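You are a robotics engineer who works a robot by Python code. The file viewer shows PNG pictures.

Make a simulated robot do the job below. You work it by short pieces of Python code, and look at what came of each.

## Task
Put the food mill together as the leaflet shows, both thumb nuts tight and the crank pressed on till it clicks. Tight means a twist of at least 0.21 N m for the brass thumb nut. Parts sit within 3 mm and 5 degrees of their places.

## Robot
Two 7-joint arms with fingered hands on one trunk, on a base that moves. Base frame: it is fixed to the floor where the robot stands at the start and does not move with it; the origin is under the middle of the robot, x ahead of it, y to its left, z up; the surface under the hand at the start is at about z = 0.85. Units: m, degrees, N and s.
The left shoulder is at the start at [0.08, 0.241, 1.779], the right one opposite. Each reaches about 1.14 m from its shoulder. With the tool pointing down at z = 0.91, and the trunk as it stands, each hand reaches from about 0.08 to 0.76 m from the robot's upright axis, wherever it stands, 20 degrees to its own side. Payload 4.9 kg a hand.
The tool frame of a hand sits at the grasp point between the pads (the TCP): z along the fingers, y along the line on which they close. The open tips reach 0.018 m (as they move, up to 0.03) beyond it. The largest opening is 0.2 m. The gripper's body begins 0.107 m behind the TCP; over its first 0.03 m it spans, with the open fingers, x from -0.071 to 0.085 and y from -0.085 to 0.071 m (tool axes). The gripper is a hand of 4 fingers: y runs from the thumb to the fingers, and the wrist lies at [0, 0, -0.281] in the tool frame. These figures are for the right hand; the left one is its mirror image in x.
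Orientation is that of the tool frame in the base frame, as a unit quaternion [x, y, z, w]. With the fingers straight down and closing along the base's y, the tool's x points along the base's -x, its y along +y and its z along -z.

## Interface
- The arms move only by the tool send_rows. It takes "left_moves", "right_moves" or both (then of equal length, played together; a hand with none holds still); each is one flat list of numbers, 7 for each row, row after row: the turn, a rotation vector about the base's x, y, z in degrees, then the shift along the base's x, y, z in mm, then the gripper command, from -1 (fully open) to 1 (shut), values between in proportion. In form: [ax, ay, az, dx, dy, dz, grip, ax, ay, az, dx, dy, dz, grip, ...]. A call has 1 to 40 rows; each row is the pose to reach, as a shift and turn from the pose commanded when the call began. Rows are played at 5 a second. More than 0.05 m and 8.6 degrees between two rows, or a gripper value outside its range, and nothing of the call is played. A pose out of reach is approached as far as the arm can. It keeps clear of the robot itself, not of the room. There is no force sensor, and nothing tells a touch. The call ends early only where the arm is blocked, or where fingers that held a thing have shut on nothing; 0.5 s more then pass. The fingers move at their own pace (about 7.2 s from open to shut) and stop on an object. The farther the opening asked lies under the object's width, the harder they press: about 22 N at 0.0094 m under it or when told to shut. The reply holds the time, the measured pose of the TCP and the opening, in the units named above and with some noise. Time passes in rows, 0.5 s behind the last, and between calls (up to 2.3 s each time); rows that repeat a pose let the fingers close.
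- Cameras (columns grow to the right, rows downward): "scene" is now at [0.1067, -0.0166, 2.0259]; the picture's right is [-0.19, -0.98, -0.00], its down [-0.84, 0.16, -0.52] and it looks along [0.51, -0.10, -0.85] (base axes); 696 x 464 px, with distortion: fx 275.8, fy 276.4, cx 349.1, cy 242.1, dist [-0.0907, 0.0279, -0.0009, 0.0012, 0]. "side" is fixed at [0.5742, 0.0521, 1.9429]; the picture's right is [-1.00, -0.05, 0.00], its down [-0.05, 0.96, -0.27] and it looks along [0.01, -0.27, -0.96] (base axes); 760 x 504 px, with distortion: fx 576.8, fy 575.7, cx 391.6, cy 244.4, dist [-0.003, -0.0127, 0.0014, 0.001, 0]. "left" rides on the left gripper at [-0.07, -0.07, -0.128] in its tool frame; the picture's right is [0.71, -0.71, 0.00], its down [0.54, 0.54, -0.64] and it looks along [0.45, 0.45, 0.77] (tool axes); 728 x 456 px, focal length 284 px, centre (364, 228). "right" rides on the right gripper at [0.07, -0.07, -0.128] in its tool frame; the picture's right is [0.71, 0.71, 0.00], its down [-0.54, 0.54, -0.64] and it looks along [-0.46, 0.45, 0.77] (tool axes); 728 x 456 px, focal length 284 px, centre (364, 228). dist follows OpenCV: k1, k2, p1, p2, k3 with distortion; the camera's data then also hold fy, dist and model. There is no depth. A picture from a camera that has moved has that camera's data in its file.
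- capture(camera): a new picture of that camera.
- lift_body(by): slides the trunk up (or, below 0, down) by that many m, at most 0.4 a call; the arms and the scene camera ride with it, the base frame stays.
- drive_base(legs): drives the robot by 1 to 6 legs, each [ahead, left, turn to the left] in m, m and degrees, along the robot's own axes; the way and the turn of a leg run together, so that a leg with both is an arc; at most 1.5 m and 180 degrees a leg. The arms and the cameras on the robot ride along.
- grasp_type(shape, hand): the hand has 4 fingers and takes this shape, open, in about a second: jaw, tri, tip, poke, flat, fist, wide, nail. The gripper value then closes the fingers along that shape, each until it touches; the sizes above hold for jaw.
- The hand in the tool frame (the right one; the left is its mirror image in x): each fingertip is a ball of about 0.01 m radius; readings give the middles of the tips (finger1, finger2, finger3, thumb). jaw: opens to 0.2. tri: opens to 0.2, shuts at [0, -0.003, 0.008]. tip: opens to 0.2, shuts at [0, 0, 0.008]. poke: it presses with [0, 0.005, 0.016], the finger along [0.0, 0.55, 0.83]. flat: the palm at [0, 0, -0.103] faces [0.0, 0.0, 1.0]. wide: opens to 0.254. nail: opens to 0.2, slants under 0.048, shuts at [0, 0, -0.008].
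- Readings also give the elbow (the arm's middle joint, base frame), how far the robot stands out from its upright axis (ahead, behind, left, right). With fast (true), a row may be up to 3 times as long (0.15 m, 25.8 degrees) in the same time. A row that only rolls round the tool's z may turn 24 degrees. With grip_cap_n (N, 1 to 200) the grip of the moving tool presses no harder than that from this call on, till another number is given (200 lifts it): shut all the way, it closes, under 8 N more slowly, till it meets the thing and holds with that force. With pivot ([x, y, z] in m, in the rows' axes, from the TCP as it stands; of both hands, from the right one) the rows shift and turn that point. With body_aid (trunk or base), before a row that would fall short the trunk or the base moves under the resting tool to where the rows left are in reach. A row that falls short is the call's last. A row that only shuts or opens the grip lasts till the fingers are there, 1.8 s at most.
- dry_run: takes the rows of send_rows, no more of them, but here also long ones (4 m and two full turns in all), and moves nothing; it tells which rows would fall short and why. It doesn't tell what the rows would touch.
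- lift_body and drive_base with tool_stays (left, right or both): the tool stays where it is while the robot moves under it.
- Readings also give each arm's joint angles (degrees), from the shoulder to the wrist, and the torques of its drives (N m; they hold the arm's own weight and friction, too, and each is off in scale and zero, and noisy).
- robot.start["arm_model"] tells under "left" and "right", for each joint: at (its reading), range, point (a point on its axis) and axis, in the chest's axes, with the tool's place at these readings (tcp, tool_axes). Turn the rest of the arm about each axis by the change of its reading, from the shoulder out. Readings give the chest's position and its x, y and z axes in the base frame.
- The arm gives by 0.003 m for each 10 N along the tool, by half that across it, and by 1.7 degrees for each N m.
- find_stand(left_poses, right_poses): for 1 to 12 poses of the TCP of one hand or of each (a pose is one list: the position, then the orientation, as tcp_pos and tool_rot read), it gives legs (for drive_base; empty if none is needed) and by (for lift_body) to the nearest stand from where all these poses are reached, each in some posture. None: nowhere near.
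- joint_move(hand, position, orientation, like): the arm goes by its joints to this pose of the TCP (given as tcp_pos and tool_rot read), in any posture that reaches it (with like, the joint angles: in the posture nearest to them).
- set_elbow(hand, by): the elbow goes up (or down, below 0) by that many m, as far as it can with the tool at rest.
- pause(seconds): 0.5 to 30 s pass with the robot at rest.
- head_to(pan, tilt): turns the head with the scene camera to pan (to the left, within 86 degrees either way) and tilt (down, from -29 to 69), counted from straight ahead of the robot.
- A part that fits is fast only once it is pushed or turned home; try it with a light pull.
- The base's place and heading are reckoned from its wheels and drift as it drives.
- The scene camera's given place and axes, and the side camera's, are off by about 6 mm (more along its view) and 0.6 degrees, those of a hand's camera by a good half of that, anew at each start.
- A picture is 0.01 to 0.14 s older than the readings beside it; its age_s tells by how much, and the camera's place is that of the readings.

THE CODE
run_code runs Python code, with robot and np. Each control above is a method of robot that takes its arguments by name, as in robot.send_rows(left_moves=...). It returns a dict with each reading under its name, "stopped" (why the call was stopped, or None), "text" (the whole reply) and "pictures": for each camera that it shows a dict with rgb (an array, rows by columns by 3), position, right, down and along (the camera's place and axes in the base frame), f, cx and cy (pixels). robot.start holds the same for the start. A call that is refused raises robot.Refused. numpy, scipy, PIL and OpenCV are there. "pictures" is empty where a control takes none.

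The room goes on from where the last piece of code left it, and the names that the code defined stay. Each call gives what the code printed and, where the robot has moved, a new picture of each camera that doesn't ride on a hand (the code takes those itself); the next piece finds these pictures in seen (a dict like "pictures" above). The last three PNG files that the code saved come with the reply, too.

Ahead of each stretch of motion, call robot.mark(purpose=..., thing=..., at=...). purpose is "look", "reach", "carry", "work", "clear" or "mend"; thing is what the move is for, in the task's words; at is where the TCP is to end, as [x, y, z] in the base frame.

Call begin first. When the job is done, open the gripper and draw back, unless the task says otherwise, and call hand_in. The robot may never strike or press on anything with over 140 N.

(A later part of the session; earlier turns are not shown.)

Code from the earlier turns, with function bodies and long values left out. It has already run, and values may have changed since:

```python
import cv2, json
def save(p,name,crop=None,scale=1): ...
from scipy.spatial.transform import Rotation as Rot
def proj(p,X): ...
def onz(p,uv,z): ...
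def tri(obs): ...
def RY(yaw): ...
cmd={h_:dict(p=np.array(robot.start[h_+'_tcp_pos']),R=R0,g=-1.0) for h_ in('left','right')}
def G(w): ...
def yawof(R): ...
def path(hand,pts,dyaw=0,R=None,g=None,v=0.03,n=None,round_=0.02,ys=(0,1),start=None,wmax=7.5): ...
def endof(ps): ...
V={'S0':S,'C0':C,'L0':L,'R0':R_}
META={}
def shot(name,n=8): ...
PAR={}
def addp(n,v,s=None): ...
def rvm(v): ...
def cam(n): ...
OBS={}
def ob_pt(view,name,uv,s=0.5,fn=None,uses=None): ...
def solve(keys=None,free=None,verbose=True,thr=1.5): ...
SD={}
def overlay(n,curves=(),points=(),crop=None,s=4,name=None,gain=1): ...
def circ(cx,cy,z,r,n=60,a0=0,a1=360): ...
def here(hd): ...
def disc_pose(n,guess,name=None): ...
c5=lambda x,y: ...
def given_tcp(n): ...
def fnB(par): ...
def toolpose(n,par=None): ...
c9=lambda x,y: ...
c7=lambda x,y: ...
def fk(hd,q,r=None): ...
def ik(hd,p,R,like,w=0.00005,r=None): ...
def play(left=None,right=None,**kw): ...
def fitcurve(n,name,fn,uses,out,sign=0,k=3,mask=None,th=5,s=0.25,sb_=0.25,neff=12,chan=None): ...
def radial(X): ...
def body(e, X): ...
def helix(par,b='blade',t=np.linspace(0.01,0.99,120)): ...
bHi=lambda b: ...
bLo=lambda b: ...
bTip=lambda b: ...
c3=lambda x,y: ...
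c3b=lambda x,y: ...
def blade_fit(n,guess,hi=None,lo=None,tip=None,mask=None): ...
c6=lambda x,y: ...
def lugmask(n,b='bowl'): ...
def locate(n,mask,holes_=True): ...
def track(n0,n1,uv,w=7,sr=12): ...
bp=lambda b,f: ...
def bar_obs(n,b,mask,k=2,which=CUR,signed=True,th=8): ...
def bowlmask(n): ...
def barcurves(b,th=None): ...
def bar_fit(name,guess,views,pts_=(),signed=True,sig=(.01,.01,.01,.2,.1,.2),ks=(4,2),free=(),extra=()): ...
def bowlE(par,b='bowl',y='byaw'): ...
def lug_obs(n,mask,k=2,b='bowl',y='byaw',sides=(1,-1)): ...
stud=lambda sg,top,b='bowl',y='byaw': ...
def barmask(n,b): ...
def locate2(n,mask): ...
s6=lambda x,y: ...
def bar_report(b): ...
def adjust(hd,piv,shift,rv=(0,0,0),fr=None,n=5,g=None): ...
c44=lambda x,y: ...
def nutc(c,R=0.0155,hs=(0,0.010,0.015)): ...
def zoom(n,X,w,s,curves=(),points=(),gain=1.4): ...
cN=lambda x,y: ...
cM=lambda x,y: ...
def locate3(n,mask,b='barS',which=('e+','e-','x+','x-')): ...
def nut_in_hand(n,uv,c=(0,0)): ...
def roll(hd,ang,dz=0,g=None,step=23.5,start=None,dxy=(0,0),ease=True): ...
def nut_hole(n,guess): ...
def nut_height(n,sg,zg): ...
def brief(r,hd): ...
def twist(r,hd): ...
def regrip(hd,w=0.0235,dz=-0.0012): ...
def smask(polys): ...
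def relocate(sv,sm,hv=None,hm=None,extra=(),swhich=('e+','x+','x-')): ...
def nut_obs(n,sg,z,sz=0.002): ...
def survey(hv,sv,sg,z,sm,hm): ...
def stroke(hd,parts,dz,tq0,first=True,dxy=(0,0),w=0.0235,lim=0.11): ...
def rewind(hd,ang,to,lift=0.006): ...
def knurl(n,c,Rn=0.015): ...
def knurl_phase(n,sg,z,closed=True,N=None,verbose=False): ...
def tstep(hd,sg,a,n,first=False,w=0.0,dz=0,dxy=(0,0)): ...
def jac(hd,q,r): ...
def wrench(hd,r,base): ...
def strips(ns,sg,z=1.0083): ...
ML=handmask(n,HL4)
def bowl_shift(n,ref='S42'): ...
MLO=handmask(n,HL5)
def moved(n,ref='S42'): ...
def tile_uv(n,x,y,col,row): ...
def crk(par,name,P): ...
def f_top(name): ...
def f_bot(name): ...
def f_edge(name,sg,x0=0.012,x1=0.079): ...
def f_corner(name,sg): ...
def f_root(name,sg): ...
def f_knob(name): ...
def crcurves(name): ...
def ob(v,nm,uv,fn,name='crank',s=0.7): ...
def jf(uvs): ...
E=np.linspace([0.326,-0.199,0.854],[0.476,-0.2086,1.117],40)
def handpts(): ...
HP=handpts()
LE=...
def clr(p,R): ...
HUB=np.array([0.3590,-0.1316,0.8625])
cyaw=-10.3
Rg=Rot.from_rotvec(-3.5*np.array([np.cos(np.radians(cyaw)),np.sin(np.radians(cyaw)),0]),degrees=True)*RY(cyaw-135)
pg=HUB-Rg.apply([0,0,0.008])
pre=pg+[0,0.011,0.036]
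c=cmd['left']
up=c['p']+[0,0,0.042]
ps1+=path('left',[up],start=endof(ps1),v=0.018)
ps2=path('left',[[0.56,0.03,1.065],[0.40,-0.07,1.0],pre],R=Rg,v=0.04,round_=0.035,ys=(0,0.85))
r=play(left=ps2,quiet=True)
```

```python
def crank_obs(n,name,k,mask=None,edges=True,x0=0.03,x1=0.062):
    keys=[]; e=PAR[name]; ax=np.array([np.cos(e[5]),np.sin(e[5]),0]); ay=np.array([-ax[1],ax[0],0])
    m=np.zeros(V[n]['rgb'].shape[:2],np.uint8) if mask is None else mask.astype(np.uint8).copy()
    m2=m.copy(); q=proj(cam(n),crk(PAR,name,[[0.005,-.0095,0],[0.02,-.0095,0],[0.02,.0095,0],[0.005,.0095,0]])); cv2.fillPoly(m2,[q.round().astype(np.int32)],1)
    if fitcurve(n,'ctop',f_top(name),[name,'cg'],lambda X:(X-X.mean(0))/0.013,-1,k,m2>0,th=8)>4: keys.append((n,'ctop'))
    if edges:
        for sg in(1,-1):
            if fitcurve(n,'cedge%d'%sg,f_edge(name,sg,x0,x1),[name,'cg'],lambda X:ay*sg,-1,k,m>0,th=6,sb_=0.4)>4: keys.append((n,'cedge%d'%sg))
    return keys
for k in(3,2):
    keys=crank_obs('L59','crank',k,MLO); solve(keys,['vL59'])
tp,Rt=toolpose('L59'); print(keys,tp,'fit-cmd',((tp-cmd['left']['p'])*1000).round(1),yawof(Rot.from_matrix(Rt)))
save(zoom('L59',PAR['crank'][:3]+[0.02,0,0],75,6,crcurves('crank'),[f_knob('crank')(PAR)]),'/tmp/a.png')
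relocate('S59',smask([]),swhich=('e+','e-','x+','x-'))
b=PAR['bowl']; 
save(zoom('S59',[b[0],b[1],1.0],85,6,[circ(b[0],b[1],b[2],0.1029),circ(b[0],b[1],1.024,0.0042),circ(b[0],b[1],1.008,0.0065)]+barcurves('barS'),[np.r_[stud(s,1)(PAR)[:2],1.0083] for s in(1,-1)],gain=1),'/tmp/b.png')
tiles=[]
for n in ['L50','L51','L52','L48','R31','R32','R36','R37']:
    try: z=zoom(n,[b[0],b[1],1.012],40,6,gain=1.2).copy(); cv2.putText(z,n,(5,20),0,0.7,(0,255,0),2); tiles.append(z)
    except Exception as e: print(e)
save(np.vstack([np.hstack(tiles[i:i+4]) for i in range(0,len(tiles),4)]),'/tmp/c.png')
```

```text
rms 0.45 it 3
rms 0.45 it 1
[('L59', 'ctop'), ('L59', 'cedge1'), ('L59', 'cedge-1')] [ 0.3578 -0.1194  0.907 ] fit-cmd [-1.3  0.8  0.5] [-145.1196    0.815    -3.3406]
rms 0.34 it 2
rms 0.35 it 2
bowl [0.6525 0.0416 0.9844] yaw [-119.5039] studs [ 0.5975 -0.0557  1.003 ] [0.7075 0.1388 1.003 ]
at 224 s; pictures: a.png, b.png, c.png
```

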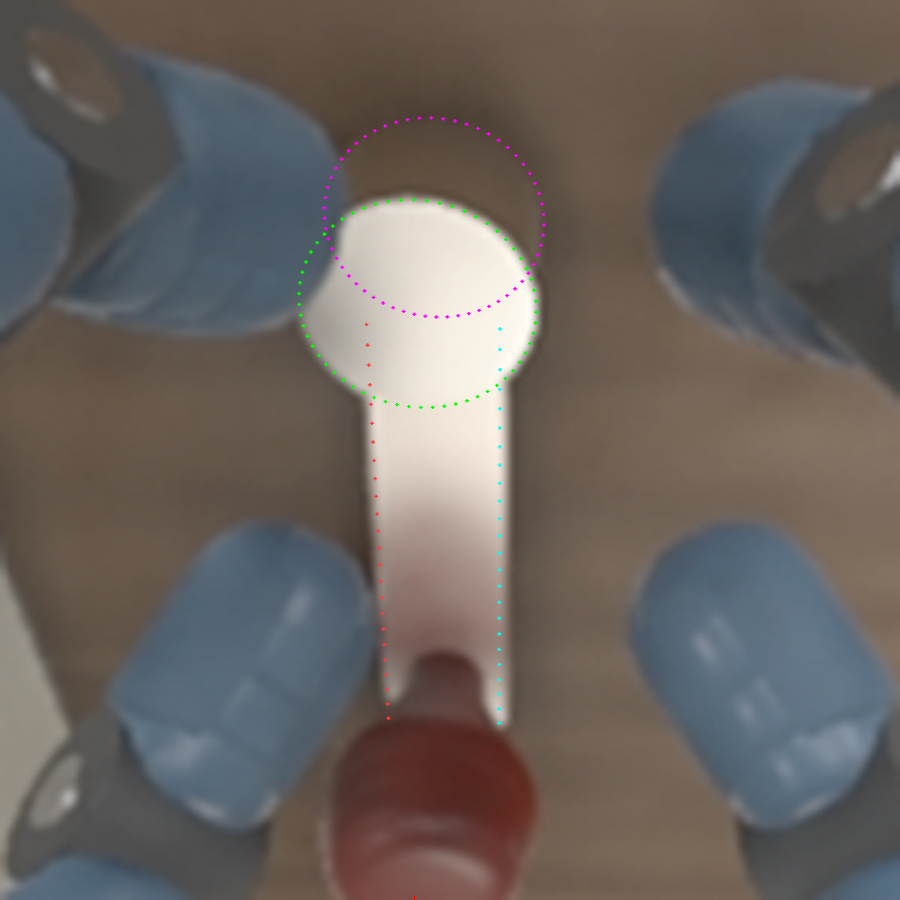

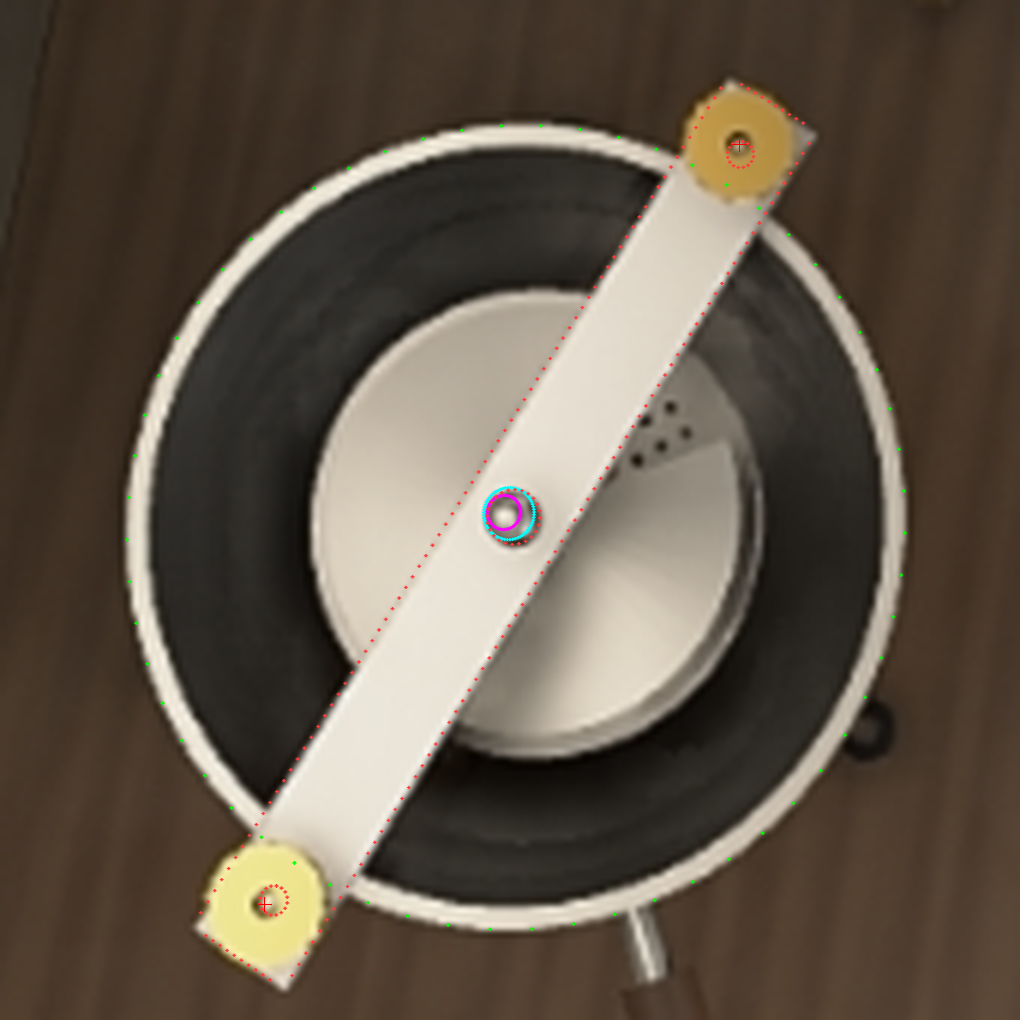

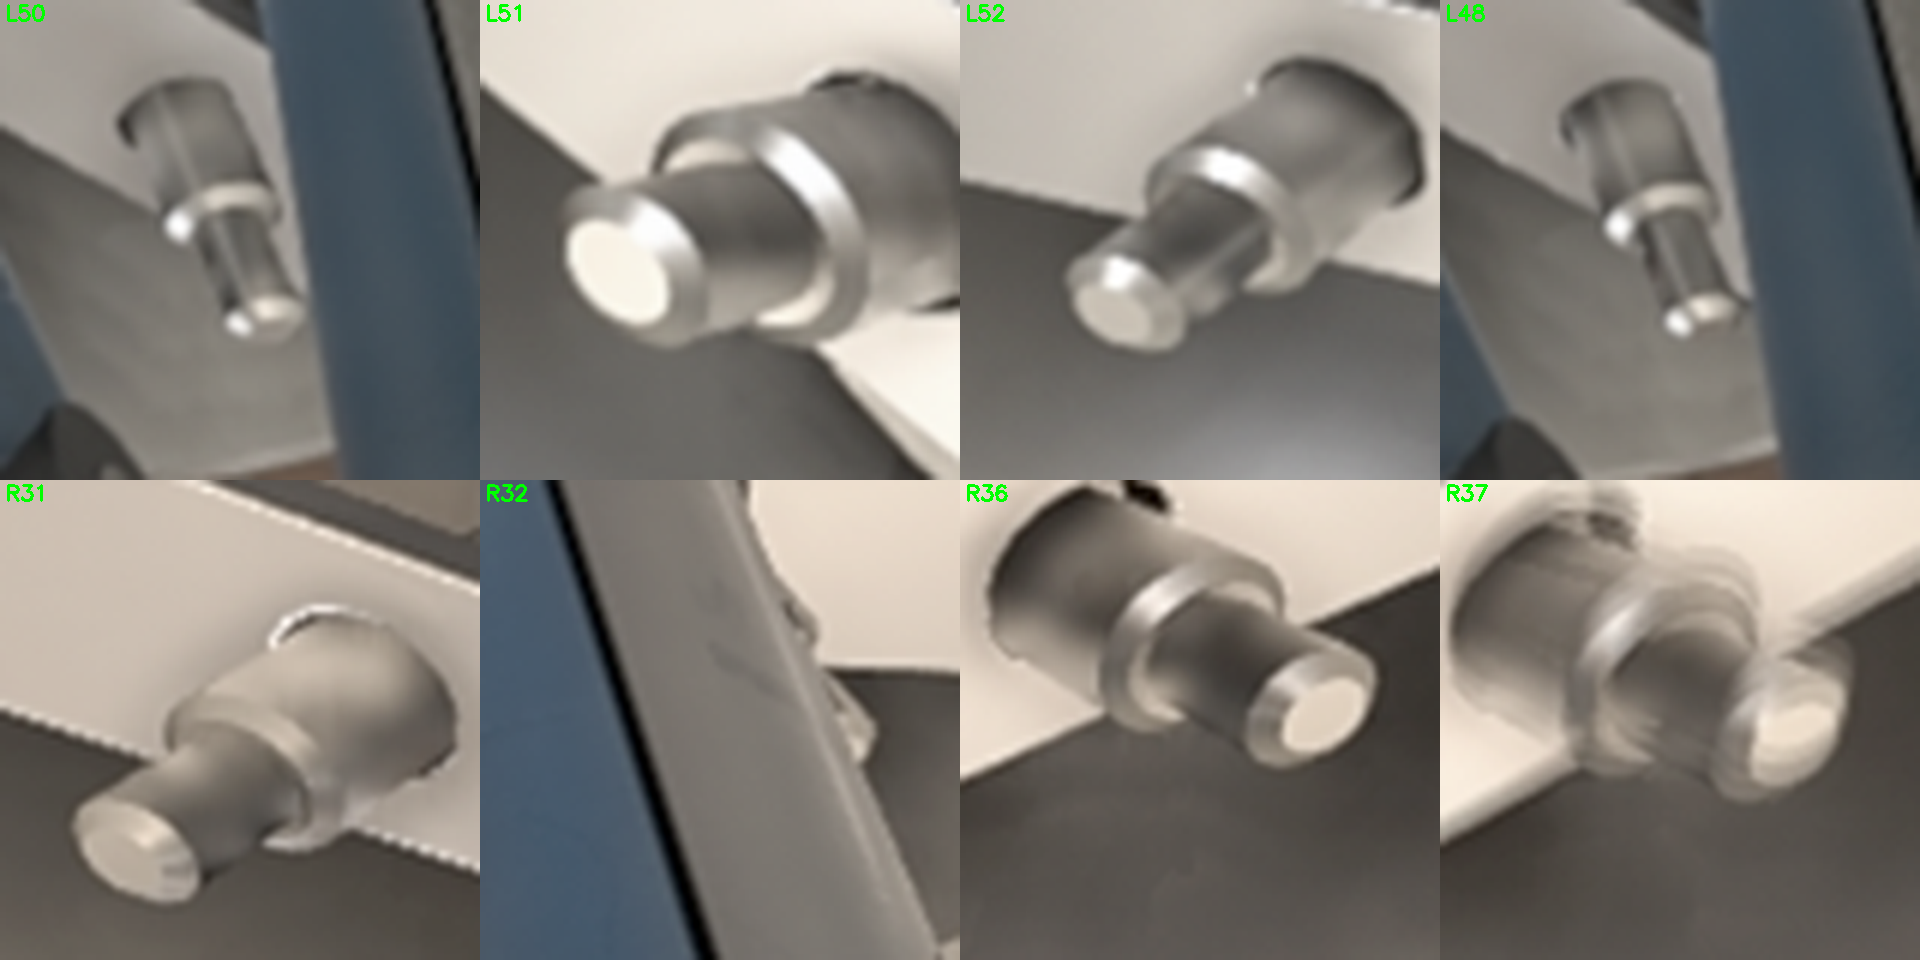

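```python
def t6(n,x,y,col,row):
    u=proj(cam(n),[b[0],b[1],1.012]).round(); return np.array([(x-480*col+0.5)/6-0.5+u[0]-40,(y-480*row+0.5)/6-0.5+u[1]-40])
o={'L50':t6('L50',272,325,0,0),'L51':t6('L51',618,272,1,0),'L52':t6('L52',1114,313,2,0)}
print(tri([(cam(v),uv) for v,uv in o.items()]))
tg=pg-np.array([-1.3,0.8,0.3])*1e-3
ps=path('left',[tg+[0,0.002,0.016],tg],v=0.014,round_=0.006)
ps+=[(tg.copy(),ps[-1][1],G(0.0))]
r=play(left=ps,quiet=True); brief(r,'left')
shot('L60'); shot('S60',3)
overlay('L60',crcurves('crank'),[f_knob('crank')(PAR)],crop=(244,120,484,370),s=5,name='/tmp/L60.png')
```

```text
(array([0.6522, 0.042 , 1.0237]), [array([0.1, 0.1]), array([-0.3,  0.2]), array([ 0.4, -0.3])])
226.5 None z [0.3601, -0.1322, 0.8707] cmd [ 0.3604 -0.1319  0.8702] w 0.0199 q7 -19.9 tq [-1.3, -10.79, 2.21, 8.01, 0.23, -0.14, -0.36] 
    tips [[-0.0211, 0.0018, 0.008], [-0.0009, 0.0194, 0.0099], [0.0184, -0.0022, 0.0077], [-0.0003, -0.0195, 0.0079]] twist -2.5
at 227 s; pictures: scene, side, L60.png
```

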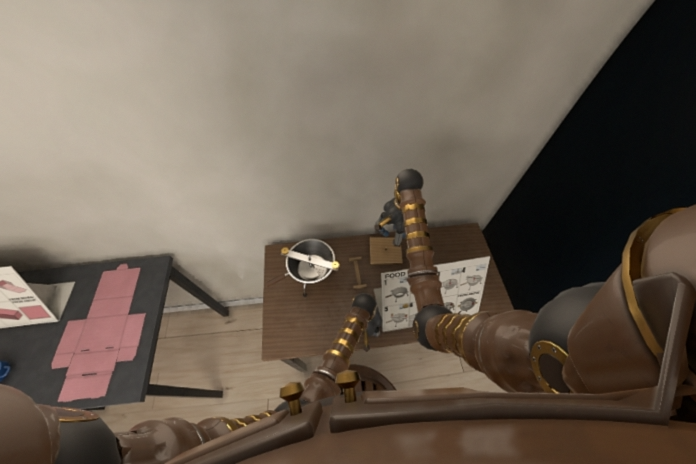

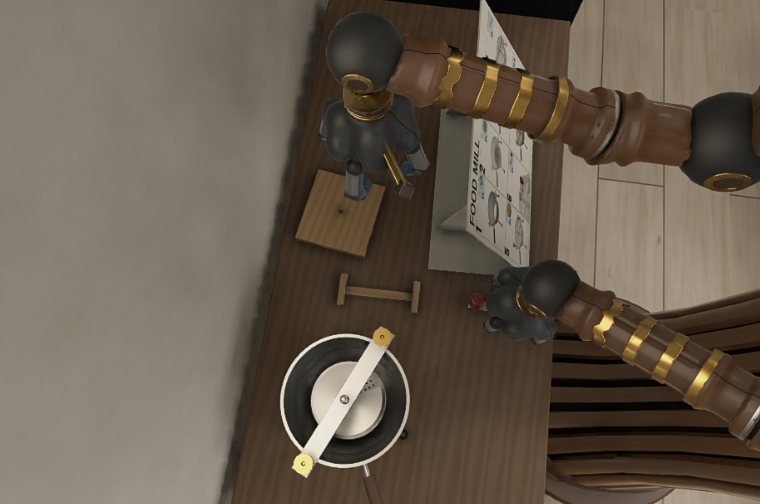

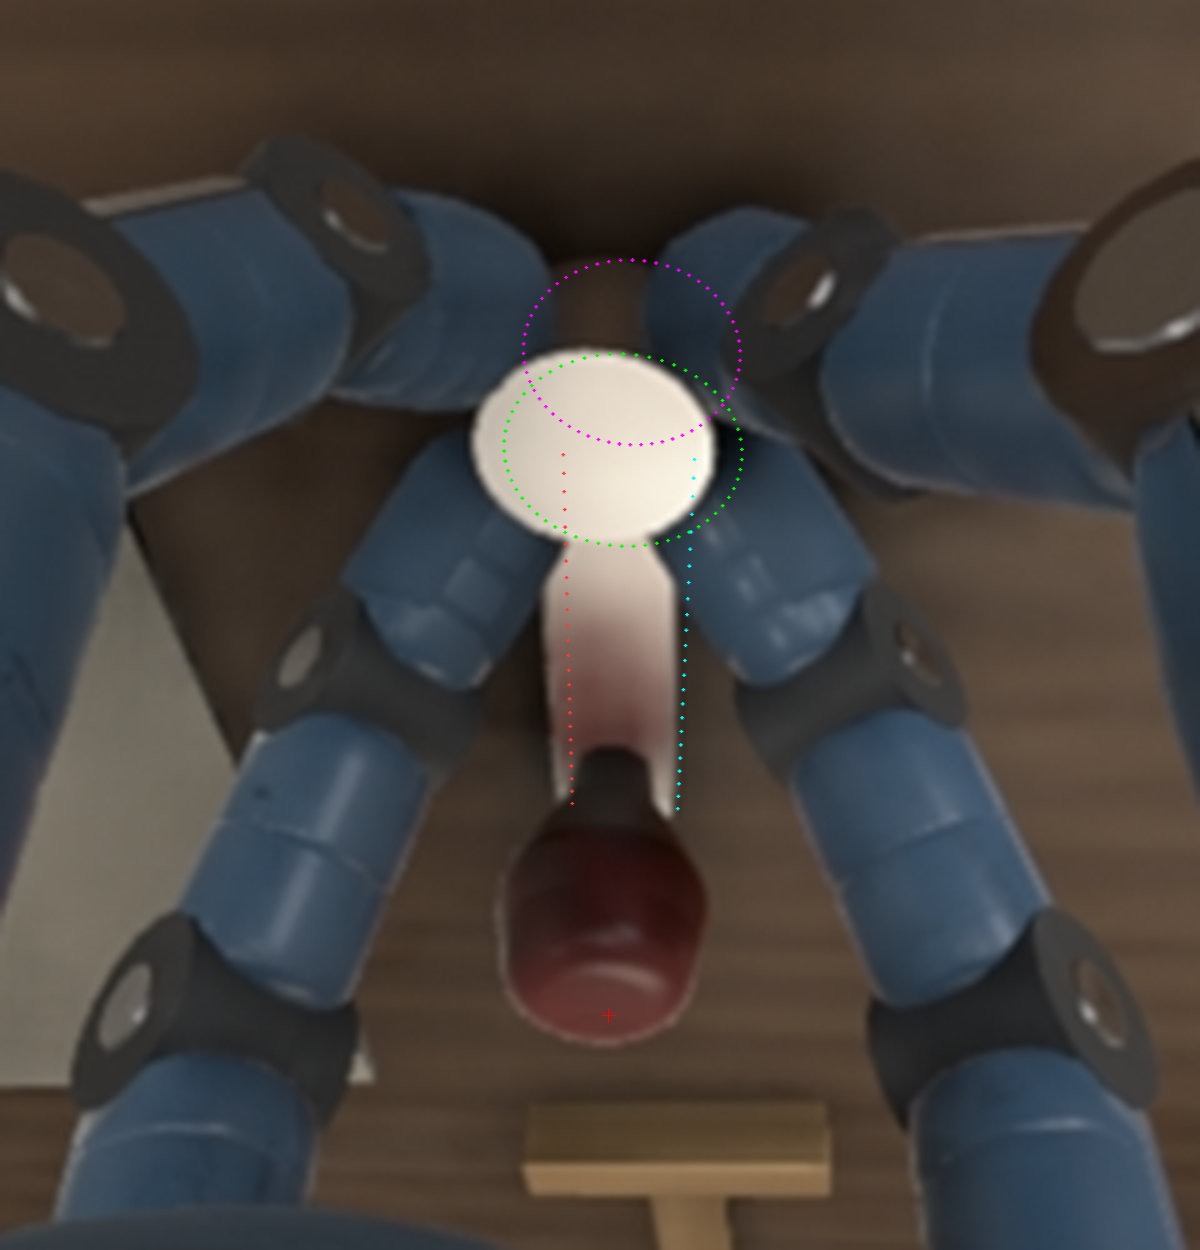

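```python
def c5(x,y): return np.array([(x+0.5)/5-0.5+244,(y+0.5)/5-0.5+120])
MC=np.zeros((456,728),np.uint8)
for q in ([(430,560),(560,520),(545,600),(490,700),(340,600)],[(655,525),(720,480),(880,580),(750,700),(678,590)]): cv2.fillPoly(MC,[np.array([c5(*u) for u in q]).round().astype(np.int32)],1)
MC=MC>0
PAR['cg'][2]=0.0088
addp('cr60',PAR['crank']+[0,-0.0028,0,0,0,0.01],np.array([.005,.005,.0004,.015,.01,.1]))
for k in(3,2,2):
    keys=crank_obs('L60','cr60',k,MC,x0=0.034,x1=0.07)
    ob_pt('L60','cknob',c5(602,1010),1.0,f_knob('cr60'),['cr60','cg']); keys.append(('L60','cknob'))
    solve(keys,['cr60'])
print(PAR['cr60'],np.degrees(PAR['cr60'][3:]),SD['cr60'])
def inhand(n,name):
    tp,Rt=toolpose(n); e=PAR[name]; Rc=rvm([e[3],e[4],0])@rvm([0,0,e[5]]); return Rt.T@(e[:3]-tp), Rt.T@Rc
th,Rh=inhand('L60','cr60'); print(th)
overlay('L60',crcurves('cr60'),[f_knob('cr60')(PAR)],crop=(284,150,444,350),s=6,name='/tmp/L60.png')
uv=track('S50','S59',proj(cam('S50'),[0.6522,0.042,1.0237]),4,5); print()
d_=onz(cam('S59'),uv,1.0237)-np.array([0.6522,0.042,1.0237]); TIP=np.array([0.6522,0.042,1.0237])+d_; print('TIP',TIP)
def tool_for(zb,th,Rh,xy=None):
    Rw=rvm([0,0,PAR['byaw'][0]]); Rt=Rw@Rh.T; xy=TIP[:2] if xy is None else xy
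    return np.r_[xy,zb+0.020]-Rt@th, Rot.from_matrix(Rt)
pA,RA=tool_for(1.055,th,Rh); print(pA,yawof(RA))
c=cmd['left']
ps=path('left',[c['p']+[0,0.006,0.03],[0.375,-0.075,0.98],[0.46,-0.015,1.065],pA-[0,0.001,0]],R=RA,v=0.032,round_=0.025,ys=(0.27,1))
for p,R,g in ps:
    kn=p+R.apply(th+Rh@[0.0705,0,0]); print(p.round(3),kn.round(3),round(clr(p,R)*1000),round(np.linalg.norm(LE-kn,axis=1).min()*1000))
play(left=ps,dry=True)
```

```text
rms 0.45 it 4
rms 0.44 it 3
rms 0.45 it 2
[ 0.3584 -0.1345  0.8701 -0.0096 -0.0018 -0.1531] [-0.5472 -0.1023 -8.7715] [0.0003 0.0001 0.0004 0.0079 0.0075 0.003 ]
[-0.002   0.0004  0.0008]
track [-0.16 -0.04] 0.95; 
TIP [0.6524 0.042  1.0237]
[0.6534 0.0401 1.0757] [103.9383   2.49     1.6512]
[ 0.361 -0.129  0.88 ] [ 0.429 -0.141  0.879] 10 68
[ 0.361 -0.126  0.891] [ 0.43  -0.138  0.89 ] 12 76
[ 0.362 -0.121  0.903] [ 0.43  -0.133  0.902] 15 86
[ 0.364 -0.114  0.916] [ 0.432 -0.127  0.916] 20 94
[ 0.366 -0.106  0.93 ] [ 0.434 -0.119  0.93 ] 28 98
[ 0.369 -0.097  0.945] [ 0.437 -0.11   0.944] 37 104
[ 0.373 -0.087  0.96 ] [ 0.441 -0.1    0.96 ] 47 111
[ 0.379 -0.077  0.976] [ 0.447 -0.09   0.975] 58 120
[ 0.388 -0.068  0.99 ] [ 0.454 -0.087  0.99 ] 65 123
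[ 0.4   -0.058  1.004] [ 0.463 -0.085  1.004] 71 125
[ 0.413 -0.048  1.018] [ 0.473 -0.083  1.018] 79 128
[ 0.427 -0.038  1.032] [ 0.482 -0.081  1.032] 87 131
[ 0.442 -0.029  1.045] [ 0.491 -0.078  1.045] 97 135
[ 0.457 -0.02   1.056] [ 0.5   -0.074  1.056] 106 139
[ 0.475 -0.012  1.063] [ 0.51  -0.072  1.063] 115 144
[ 0.495 -0.005  1.066] [ 0.522 -0.069  1.066] 124 150
[0.515 0.    1.068] [ 0.535 -0.066  1.068] 133 157
[0.535 0.006 1.069] [ 0.546 -0.062  1.069] 143 165
[0.554 0.011 1.07 ] [ 0.558 -0.058  1.07 ] 155 173
[0.572 0.016 1.071] [ 0.568 -0.053  1.071] 167 182
[0.589 0.021 1.072] [ 0.578 -0.047  1.072] 180 192
[0.605 0.026 1.073] [ 0.588 -0.042  1.072] 193 201
[0.62  0.03  1.074] [ 0.597 -0.036  1.073] 206 211
[0.633 0.033 1.075] [ 0.605 -0.03   1.074] 217 219
[0.644 0.036 1.075] [ 0.612 -0.025  1.074] 228 228
[0.653 0.039 1.076] [ 0.618 -0.02   1.075] 237 235
26 rows: every row is in reach
left fingertips at the last pose, as now bent (base frame): [[0.646, 0.06, 1.069], [0.634, 0.037, 1.068], [0.659, 0.023, 1.067], [0.671, 0.045, 1.067]]
at 227 s; pictures: scene, side, L60.png
```

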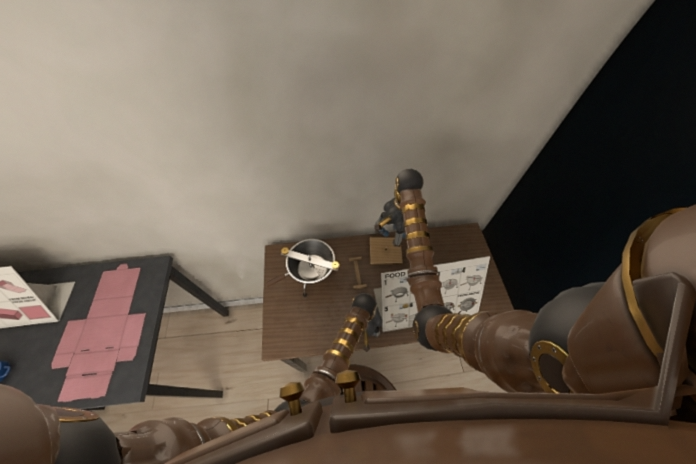

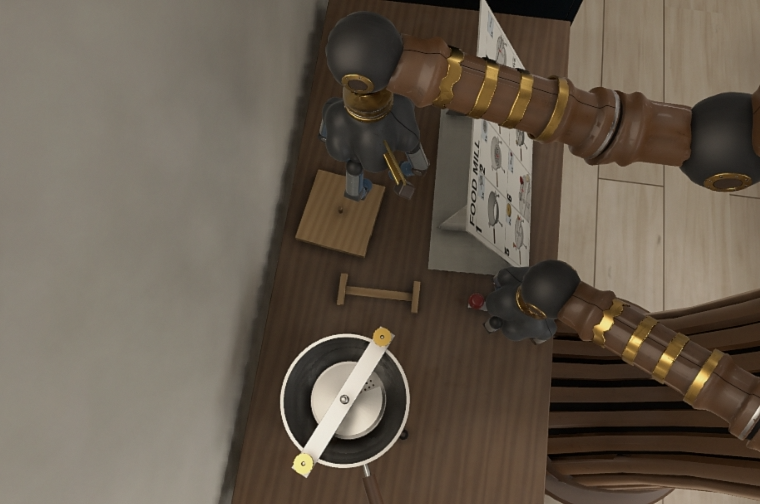

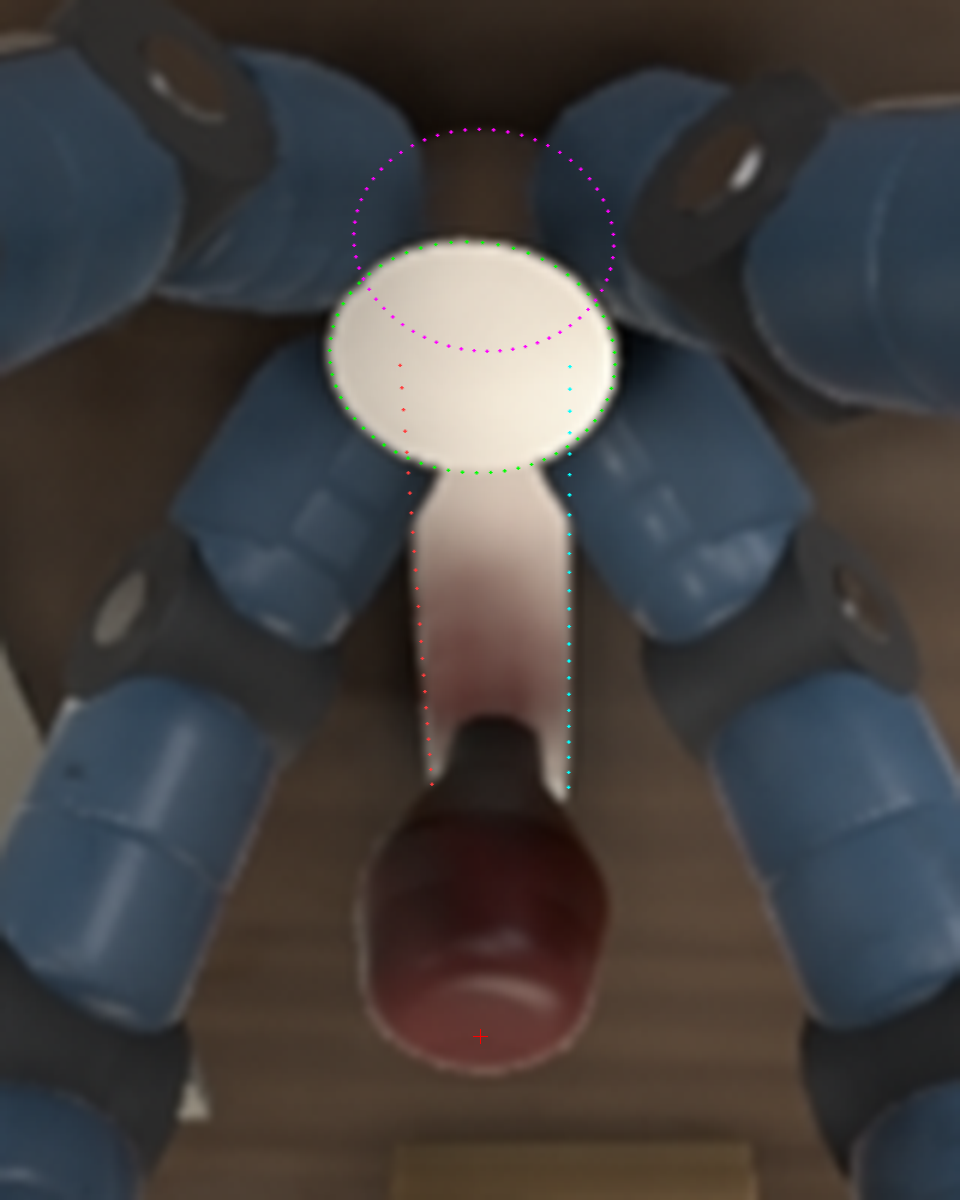

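```python
pE,_=tool_for(1.0237,th,Rh)
robot.mark(purpose='carry',thing='crank',at=[round(float(x),4) for x in pE])
r=play(left=ps[:2],quiet=True); brief(r,'left'); shot('L61',4)
u1=proj(cam('L60'),PAR['cr60'][:3]); u2=proj(cam('L60'),f_knob('cr60')(PAR))-[0,12]
d1=track('L60','L61',u1,26,10)-u1; d2=track('L60','L61',u2,16,10)-u2; print()
if max(np.abs(d1).max(),np.abs(d2).max())<2.5:
    r=play(left=ps[2:],quiet=True); brief(r,'left'); print(r['left_joint angles'],r['left_elbow'])
    shot('L62'); shot('S62'); shot('C62'); save(V['L62'],'/tmp/L62.png',scale=2)
    track('L60','L62',u1,26,10); track('L60','L62',u2,16,10)
else: save(V['L61'],'/tmp/L61.png',scale=2)
```

```text
227.4 None z [0.3617, -0.1236, 0.8911] cmd [ 0.3613 -0.1257  0.8905] w 0.0199 q7 -18.1 tq [-0.93, -9.56, -1.17, 10.67, 0.21, 0.09, -0.48] 
    tips [[-0.0213, 0.0017, 0.0078], [0.0002, 0.0199, 0.0084], [0.0184, -0.0022, 0.0077], [-0.0003, -0.0195, 0.0079]] twist -3.2
track [-0.3   1.04] 0.99; track [ 0.98 -0.9 ] 0.99; 
232.7 None z [0.652, 0.0392, 1.0761] cmd [0.6534 0.0391 1.0757] w 0.0199 q7 -123.4 tq [-0.29, 26.48, 10.13, 9.25, 0.19, 0.02, -0.32] 
    tips [[-0.0204, 0.0016, 0.008], [-0.0012, 0.0201, 0.0088], [0.0177, -0.0004, 0.008], [0.0003, -0.0197, 0.0068]] twist -0.4
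[19.4, 34.1, -68.0, 72.0, 31.5, -89.6, -123.4] [0.3424, 0.2958, 1.4195]
track [-1.18  1.32] 0.89; track [-5.34 -0.78] 0.7;
at 233 s; pictures: scene, side, L62.png
```

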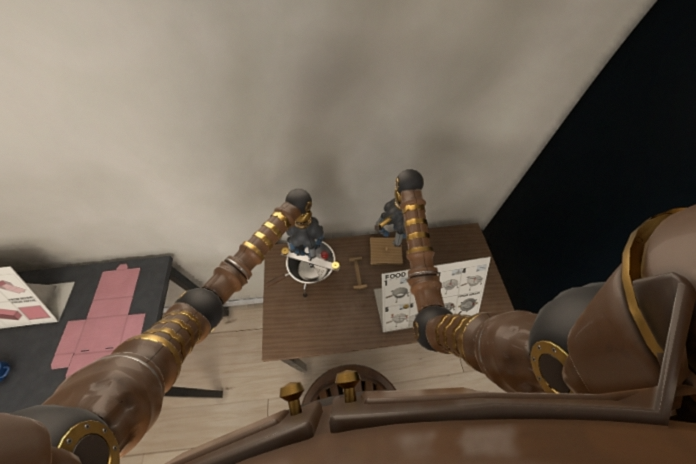

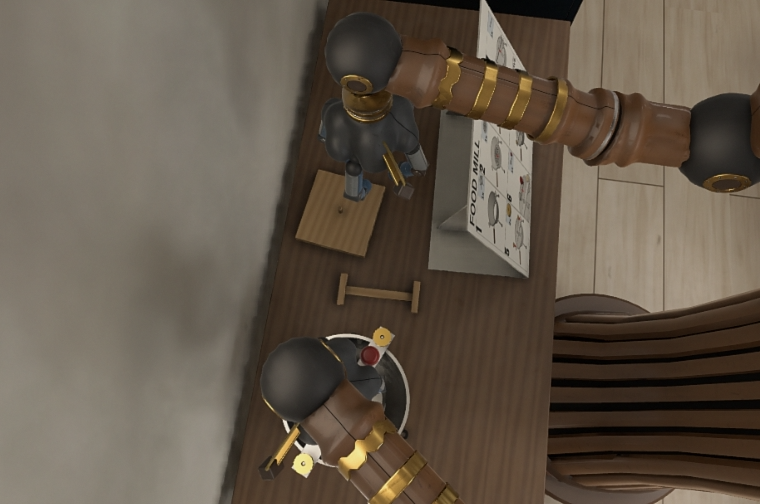

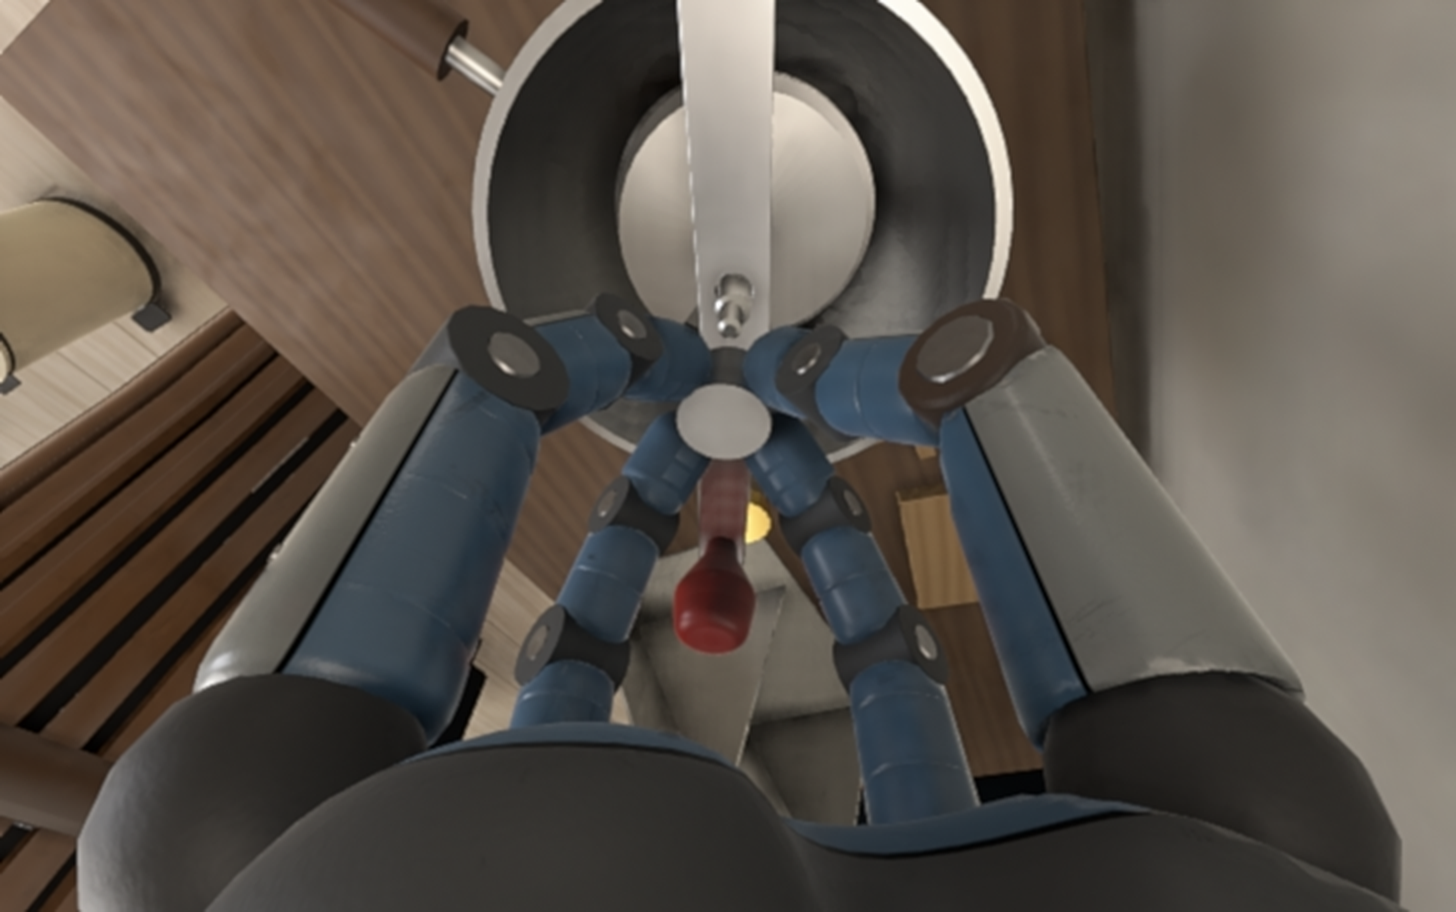

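```python
tp,Rt=locate3('L62',ML,which=())
def from_hand(n,th,Rh):
    tp,Rt=toolpose(n); Rw=Rt@Rh; z=Rw[:,2]; rv=np.cross([0,0,1],z); R2=rvm(rv).T@Rw
    return np.r_[tp+Rt@th,rv[:2],np.arctan2(R2[1,0],R2[0,0])]
addp('cr62',from_hand('L62',th,Rh),np.array([.001,.001,.001,.05,.05,.1])); print(PAR['cr62'])
def shcurves(): return [circ(TIP[0],TIP[1],1.0237,0.003),circ(TIP[0],TIP[1],1.008,0.0065)]
overlay('L62',crcurves('cr62')+shcurves(),[f_knob('cr62')(PAR)],crop=(314,125,414,340),s=6,name='/tmp/a.png',gain=1.3)
overlay('L62',crop=(314,125,414,340),s=6,name='/tmp/b.png',gain=1.3)
A=overlay('S62',crcurves('cr62'),[f_knob('cr62')(PAR)],crop=(345,320,405,380),s=14,gain=1.2);B=overlay('S62',crop=(345,320,405,380),s=14,gain=1.2)
save(np.hstack([A,B]),'/tmp/c.png')
```

```text
rms 0.36 it 1
L62 fit-cmd [0.4 0.2 0.5] read-cmd [-1.4  0.1  0.4] cam-cmd [-1.8 -1.   1. ]
rms 0.36 it 0
L62 tcp [0.6537 0.0393 1.0762] fit-cmd [0.4 0.2 0.5] [103.94   2.3    1.71]
[ 0.6528  0.0412  1.0755  0.001  -0.0034 -2.0858]
at 233 s; pictures: a.png, b.png, c.png
```

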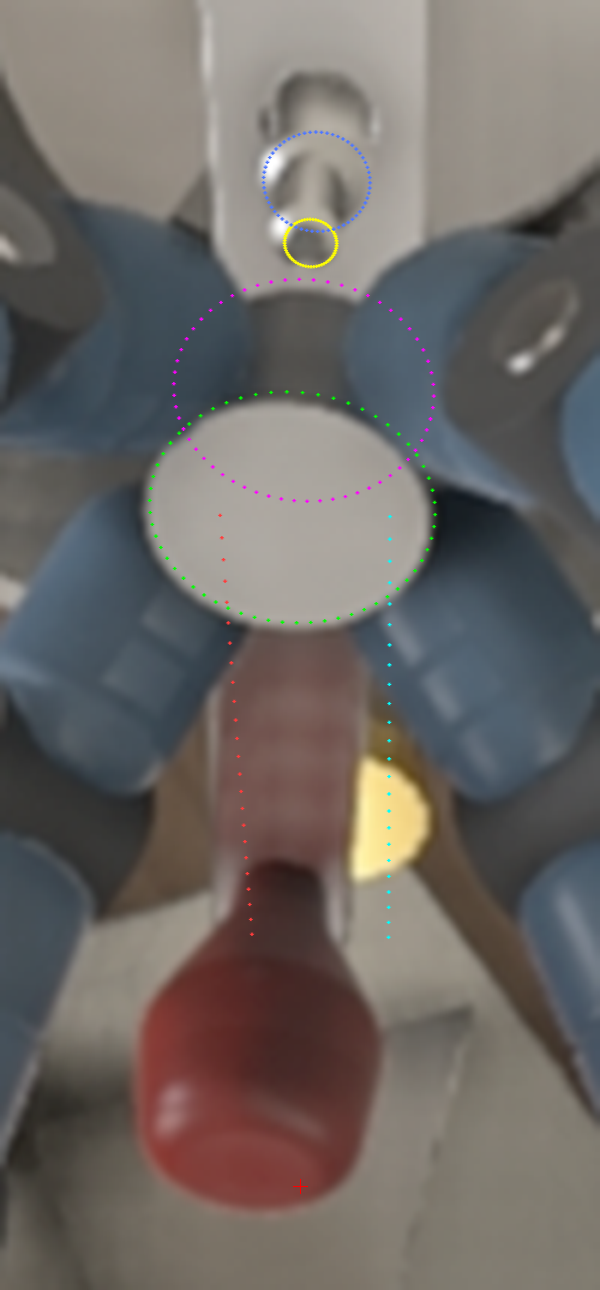

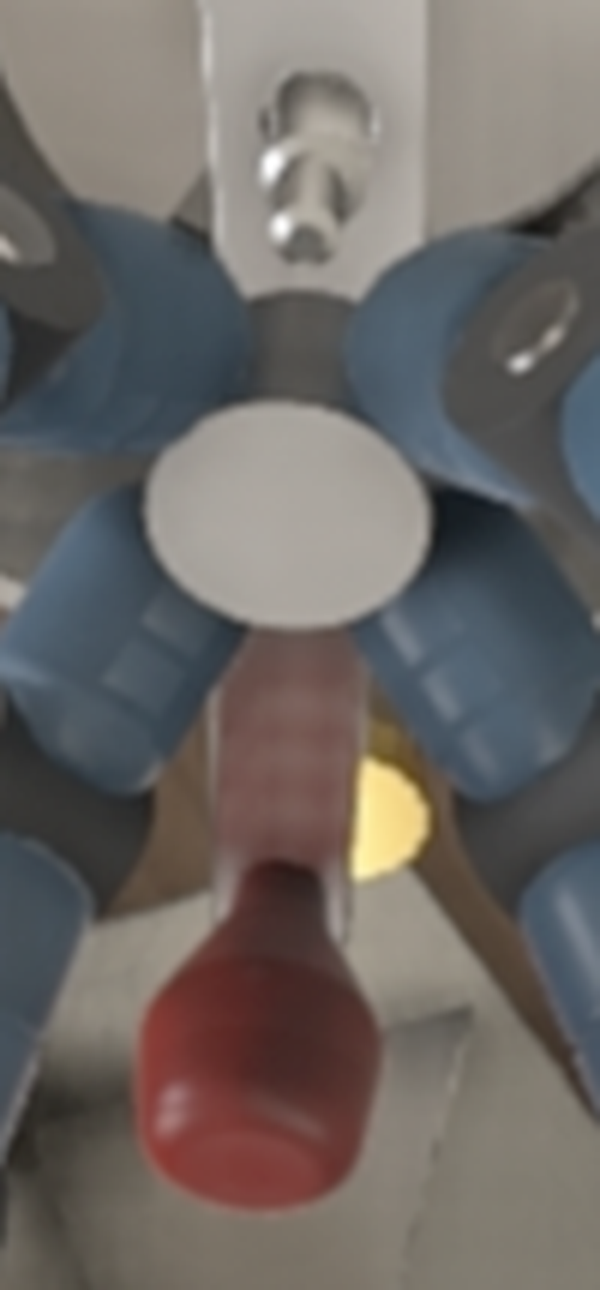

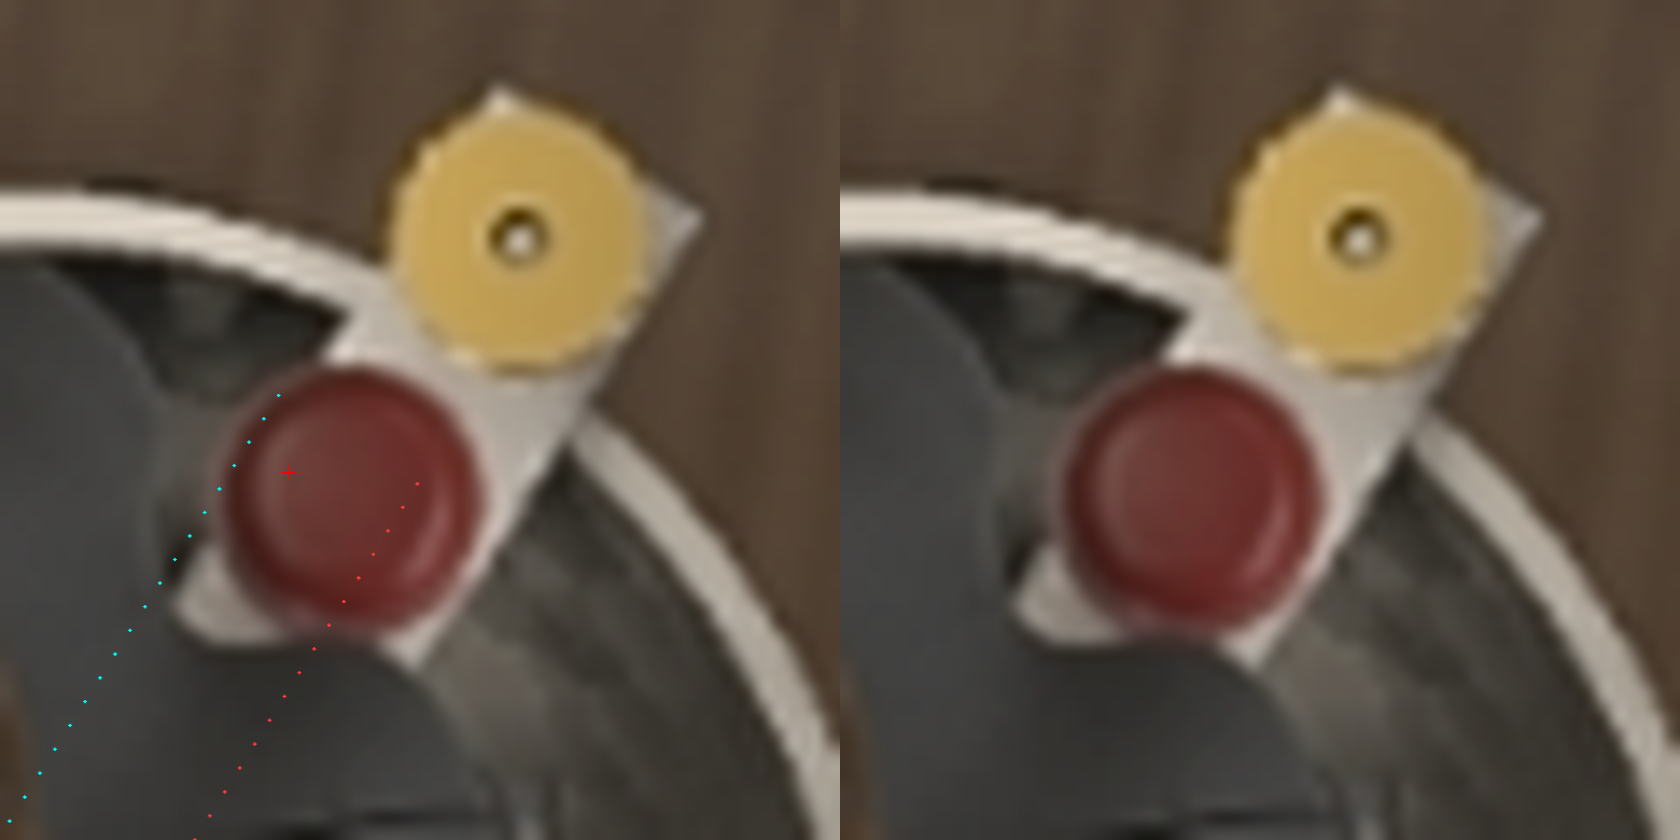

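```python
def c6(x,y): return np.array([(x+0.5)/6-0.5+314,(y+0.5)/6-0.5+125])
def knob_blob(n,uv,w=30):
    x,y=int(round(uv[0])),int(round(uv[1])); A=cv2.resize(V[n]['rgb'][y-w:y+w+1,x-w:x+w+1].astype(np.float32),None,fx=4,fy=4,interpolation=cv2.INTER_CUBIC)
    red=(A[...,0]-A[...,1])/(A[...,0]+A[...,1]+20); m=(red>0.17).astype(np.uint8); m=cv2.morphologyEx(m,cv2.MORPH_CLOSE,np.ones((9,9),np.uint8))
    cs,_=cv2.findContours(m,cv2.RETR_EXTERNAL,cv2.CHAIN_APPROX_NONE); C=max(cs,key=cv2.contourArea)[:,0].astype(float); C=(C+0.5)/4-0.5+[x-w,y-w]
    lo=C[C[:,1]>C[:,1].max()-30]; return np.array([(lo[:,0].min()+lo[:,0].max())/2,C[:,1].max()]),lo[:,0].max()-lo[:,0].min()
for n in('L60','L61','L62'): print(n,knob_blob(n,(360,305)))
def fit_crank(n,name,knob_uv,sv=None,suv=None,tip_uv=None,free_hand=True):
    r=META[n]['r']; T=np.array(r['left_fingertips']); cen=np.array([(T[0,0]+T[2,0])/2,(T[1,1]+T[3,1])/2])
    def fres(par,o,Rc):
        tp,Rt=toolpose(n,par); q=Rt.T@(crk(par,name,[0,0,-0.007])[0]-tp); return (q[:2]-cen)/0.0006
    OBS[(n,'fing')]=(n,fres,[name])
    for k in(3,2,1.5):
        keys=crank_obs(n,name,k,None,edges=False)+[(n,'fing')]
        e=PAR[name]; ay=np.array([-np.sin(e[5]),np.cos(e[5]),0])
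        a2=np.radians(np.linspace(162,198,13)); fb=lambda par:crk(par,name,np.c_[np.cos(a2)*par['cg'][0],np.sin(a2)*par['cg'][0],0*a2-par['cg'][1]])
        if fitcurve(n,'cbot',fb,[name,'cg'],lambda X:-np.array([np.cos(e[5]),np.sin(e[5]),0]),1,k,None,th=8)>4: keys.append((n,'cbot'))
        if k<3:
            for sg in(1,-1):
                if fitcurve(n,'cedge%d'%sg,f_edge(name,sg,0.036,0.075),[name,'cg'],lambda X:ay*sg,0,k,None,th=4,sb_=0.6)>4: keys.append((n,'cedge%d'%sg))
        ob_pt(n,'cknob',knob_uv,0.6,f_knob(name),[name,'cg']); keys.append((n,'cknob'))
        if sv: ob_pt(sv,'cknob',suv,0.4,f_knob(name),[name,'cg']); keys.append((sv,'cknob'))
        if tip_uv is not None: ob_pt(n,'tip',tip_uv,0.4,lambda par:TIP,['bowl']); keys.append((n,'tip'))
        keys+=[k_ for k_ in OBS if k_[0]==n and k_[1] in('rimo','rimi')]
        solve(keys,[name]+(['v'+n] if free_hand else []),k==1.5)
    e=PAR[name]; bot=crk(PAR,name,[0,0,-0.02])[0]; tp,Rt=toolpose(n)
    print(name,e[:3],'tilt',np.degrees(e[3:5]).round(2),'yaw',np.degrees(e[5]).round(2),'sd',(SD[name][:3]*1000).round(2),np.degrees(SD[name][3:]).round(2),'\n bottom-TIP mm',((bot-TIP)*1000).round(2),'tcp-cmd',((tp-META[n]['cp'])*1000).round(2),'in hand',(inhand(n,name)[0]*1000).round(2))
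    return bot
PAR['cr62'][5]-=np.radians(4); 
bot=fit_crank('L62','cr62',c6(262,1172),'S62',np.array([(347+.5)/14-.5+345,(492+.5)/14-.5+320]),c6(307,243))
A=overlay('L62',crcurves('cr62')+shcurves(),[f_knob('cr62')(PAR),crk(PAR,'cr62',[0.0704,0,-0.0159])[0]],crop=(314,125,414,340),s=6,gain=1.3)
B=overlay('L60',crcurves('cr60'),[f_knob('cr60')(PAR),crk(PAR,'cr60',[0.0704,0,-0.0159])[0]],crop=(314,125,414,340),s=6,gain=1.3)
save(np.hstack([A,B]),'/tmp/a.png')
overlay('S62',crcurves('cr62'),[f_knob('cr62')(PAR)],crop=(345,320,405,380),s=10,gain=1.2,name='/tmp/b.png')
```

```text
L60 (array([365.375, 327.125]), np.float64(39.0))
L61 (array([366.375, 325.875]), np.float64(39.5))
L62 (array([355.875, 326.375]), np.float64(40.5))
rms 0.7 it 6
  high ('L62', 'cedge-1') 1.8
  high ('L62', 'cknob') [-3.1  0.9]
cr62 [0.6518 0.0404 1.0752] tilt [ 0.54 -2.09] yaw -123.11 sd [0.22 0.27 0.51] [0.4  0.42 0.19] 
 bottom-TIP mm [ 0.07 -1.41 31.51] tcp-cmd [0.44 0.25 0.57] in hand [-1.46  1.65  1.17]
at 233 s; pictures: a.png, b.png
```

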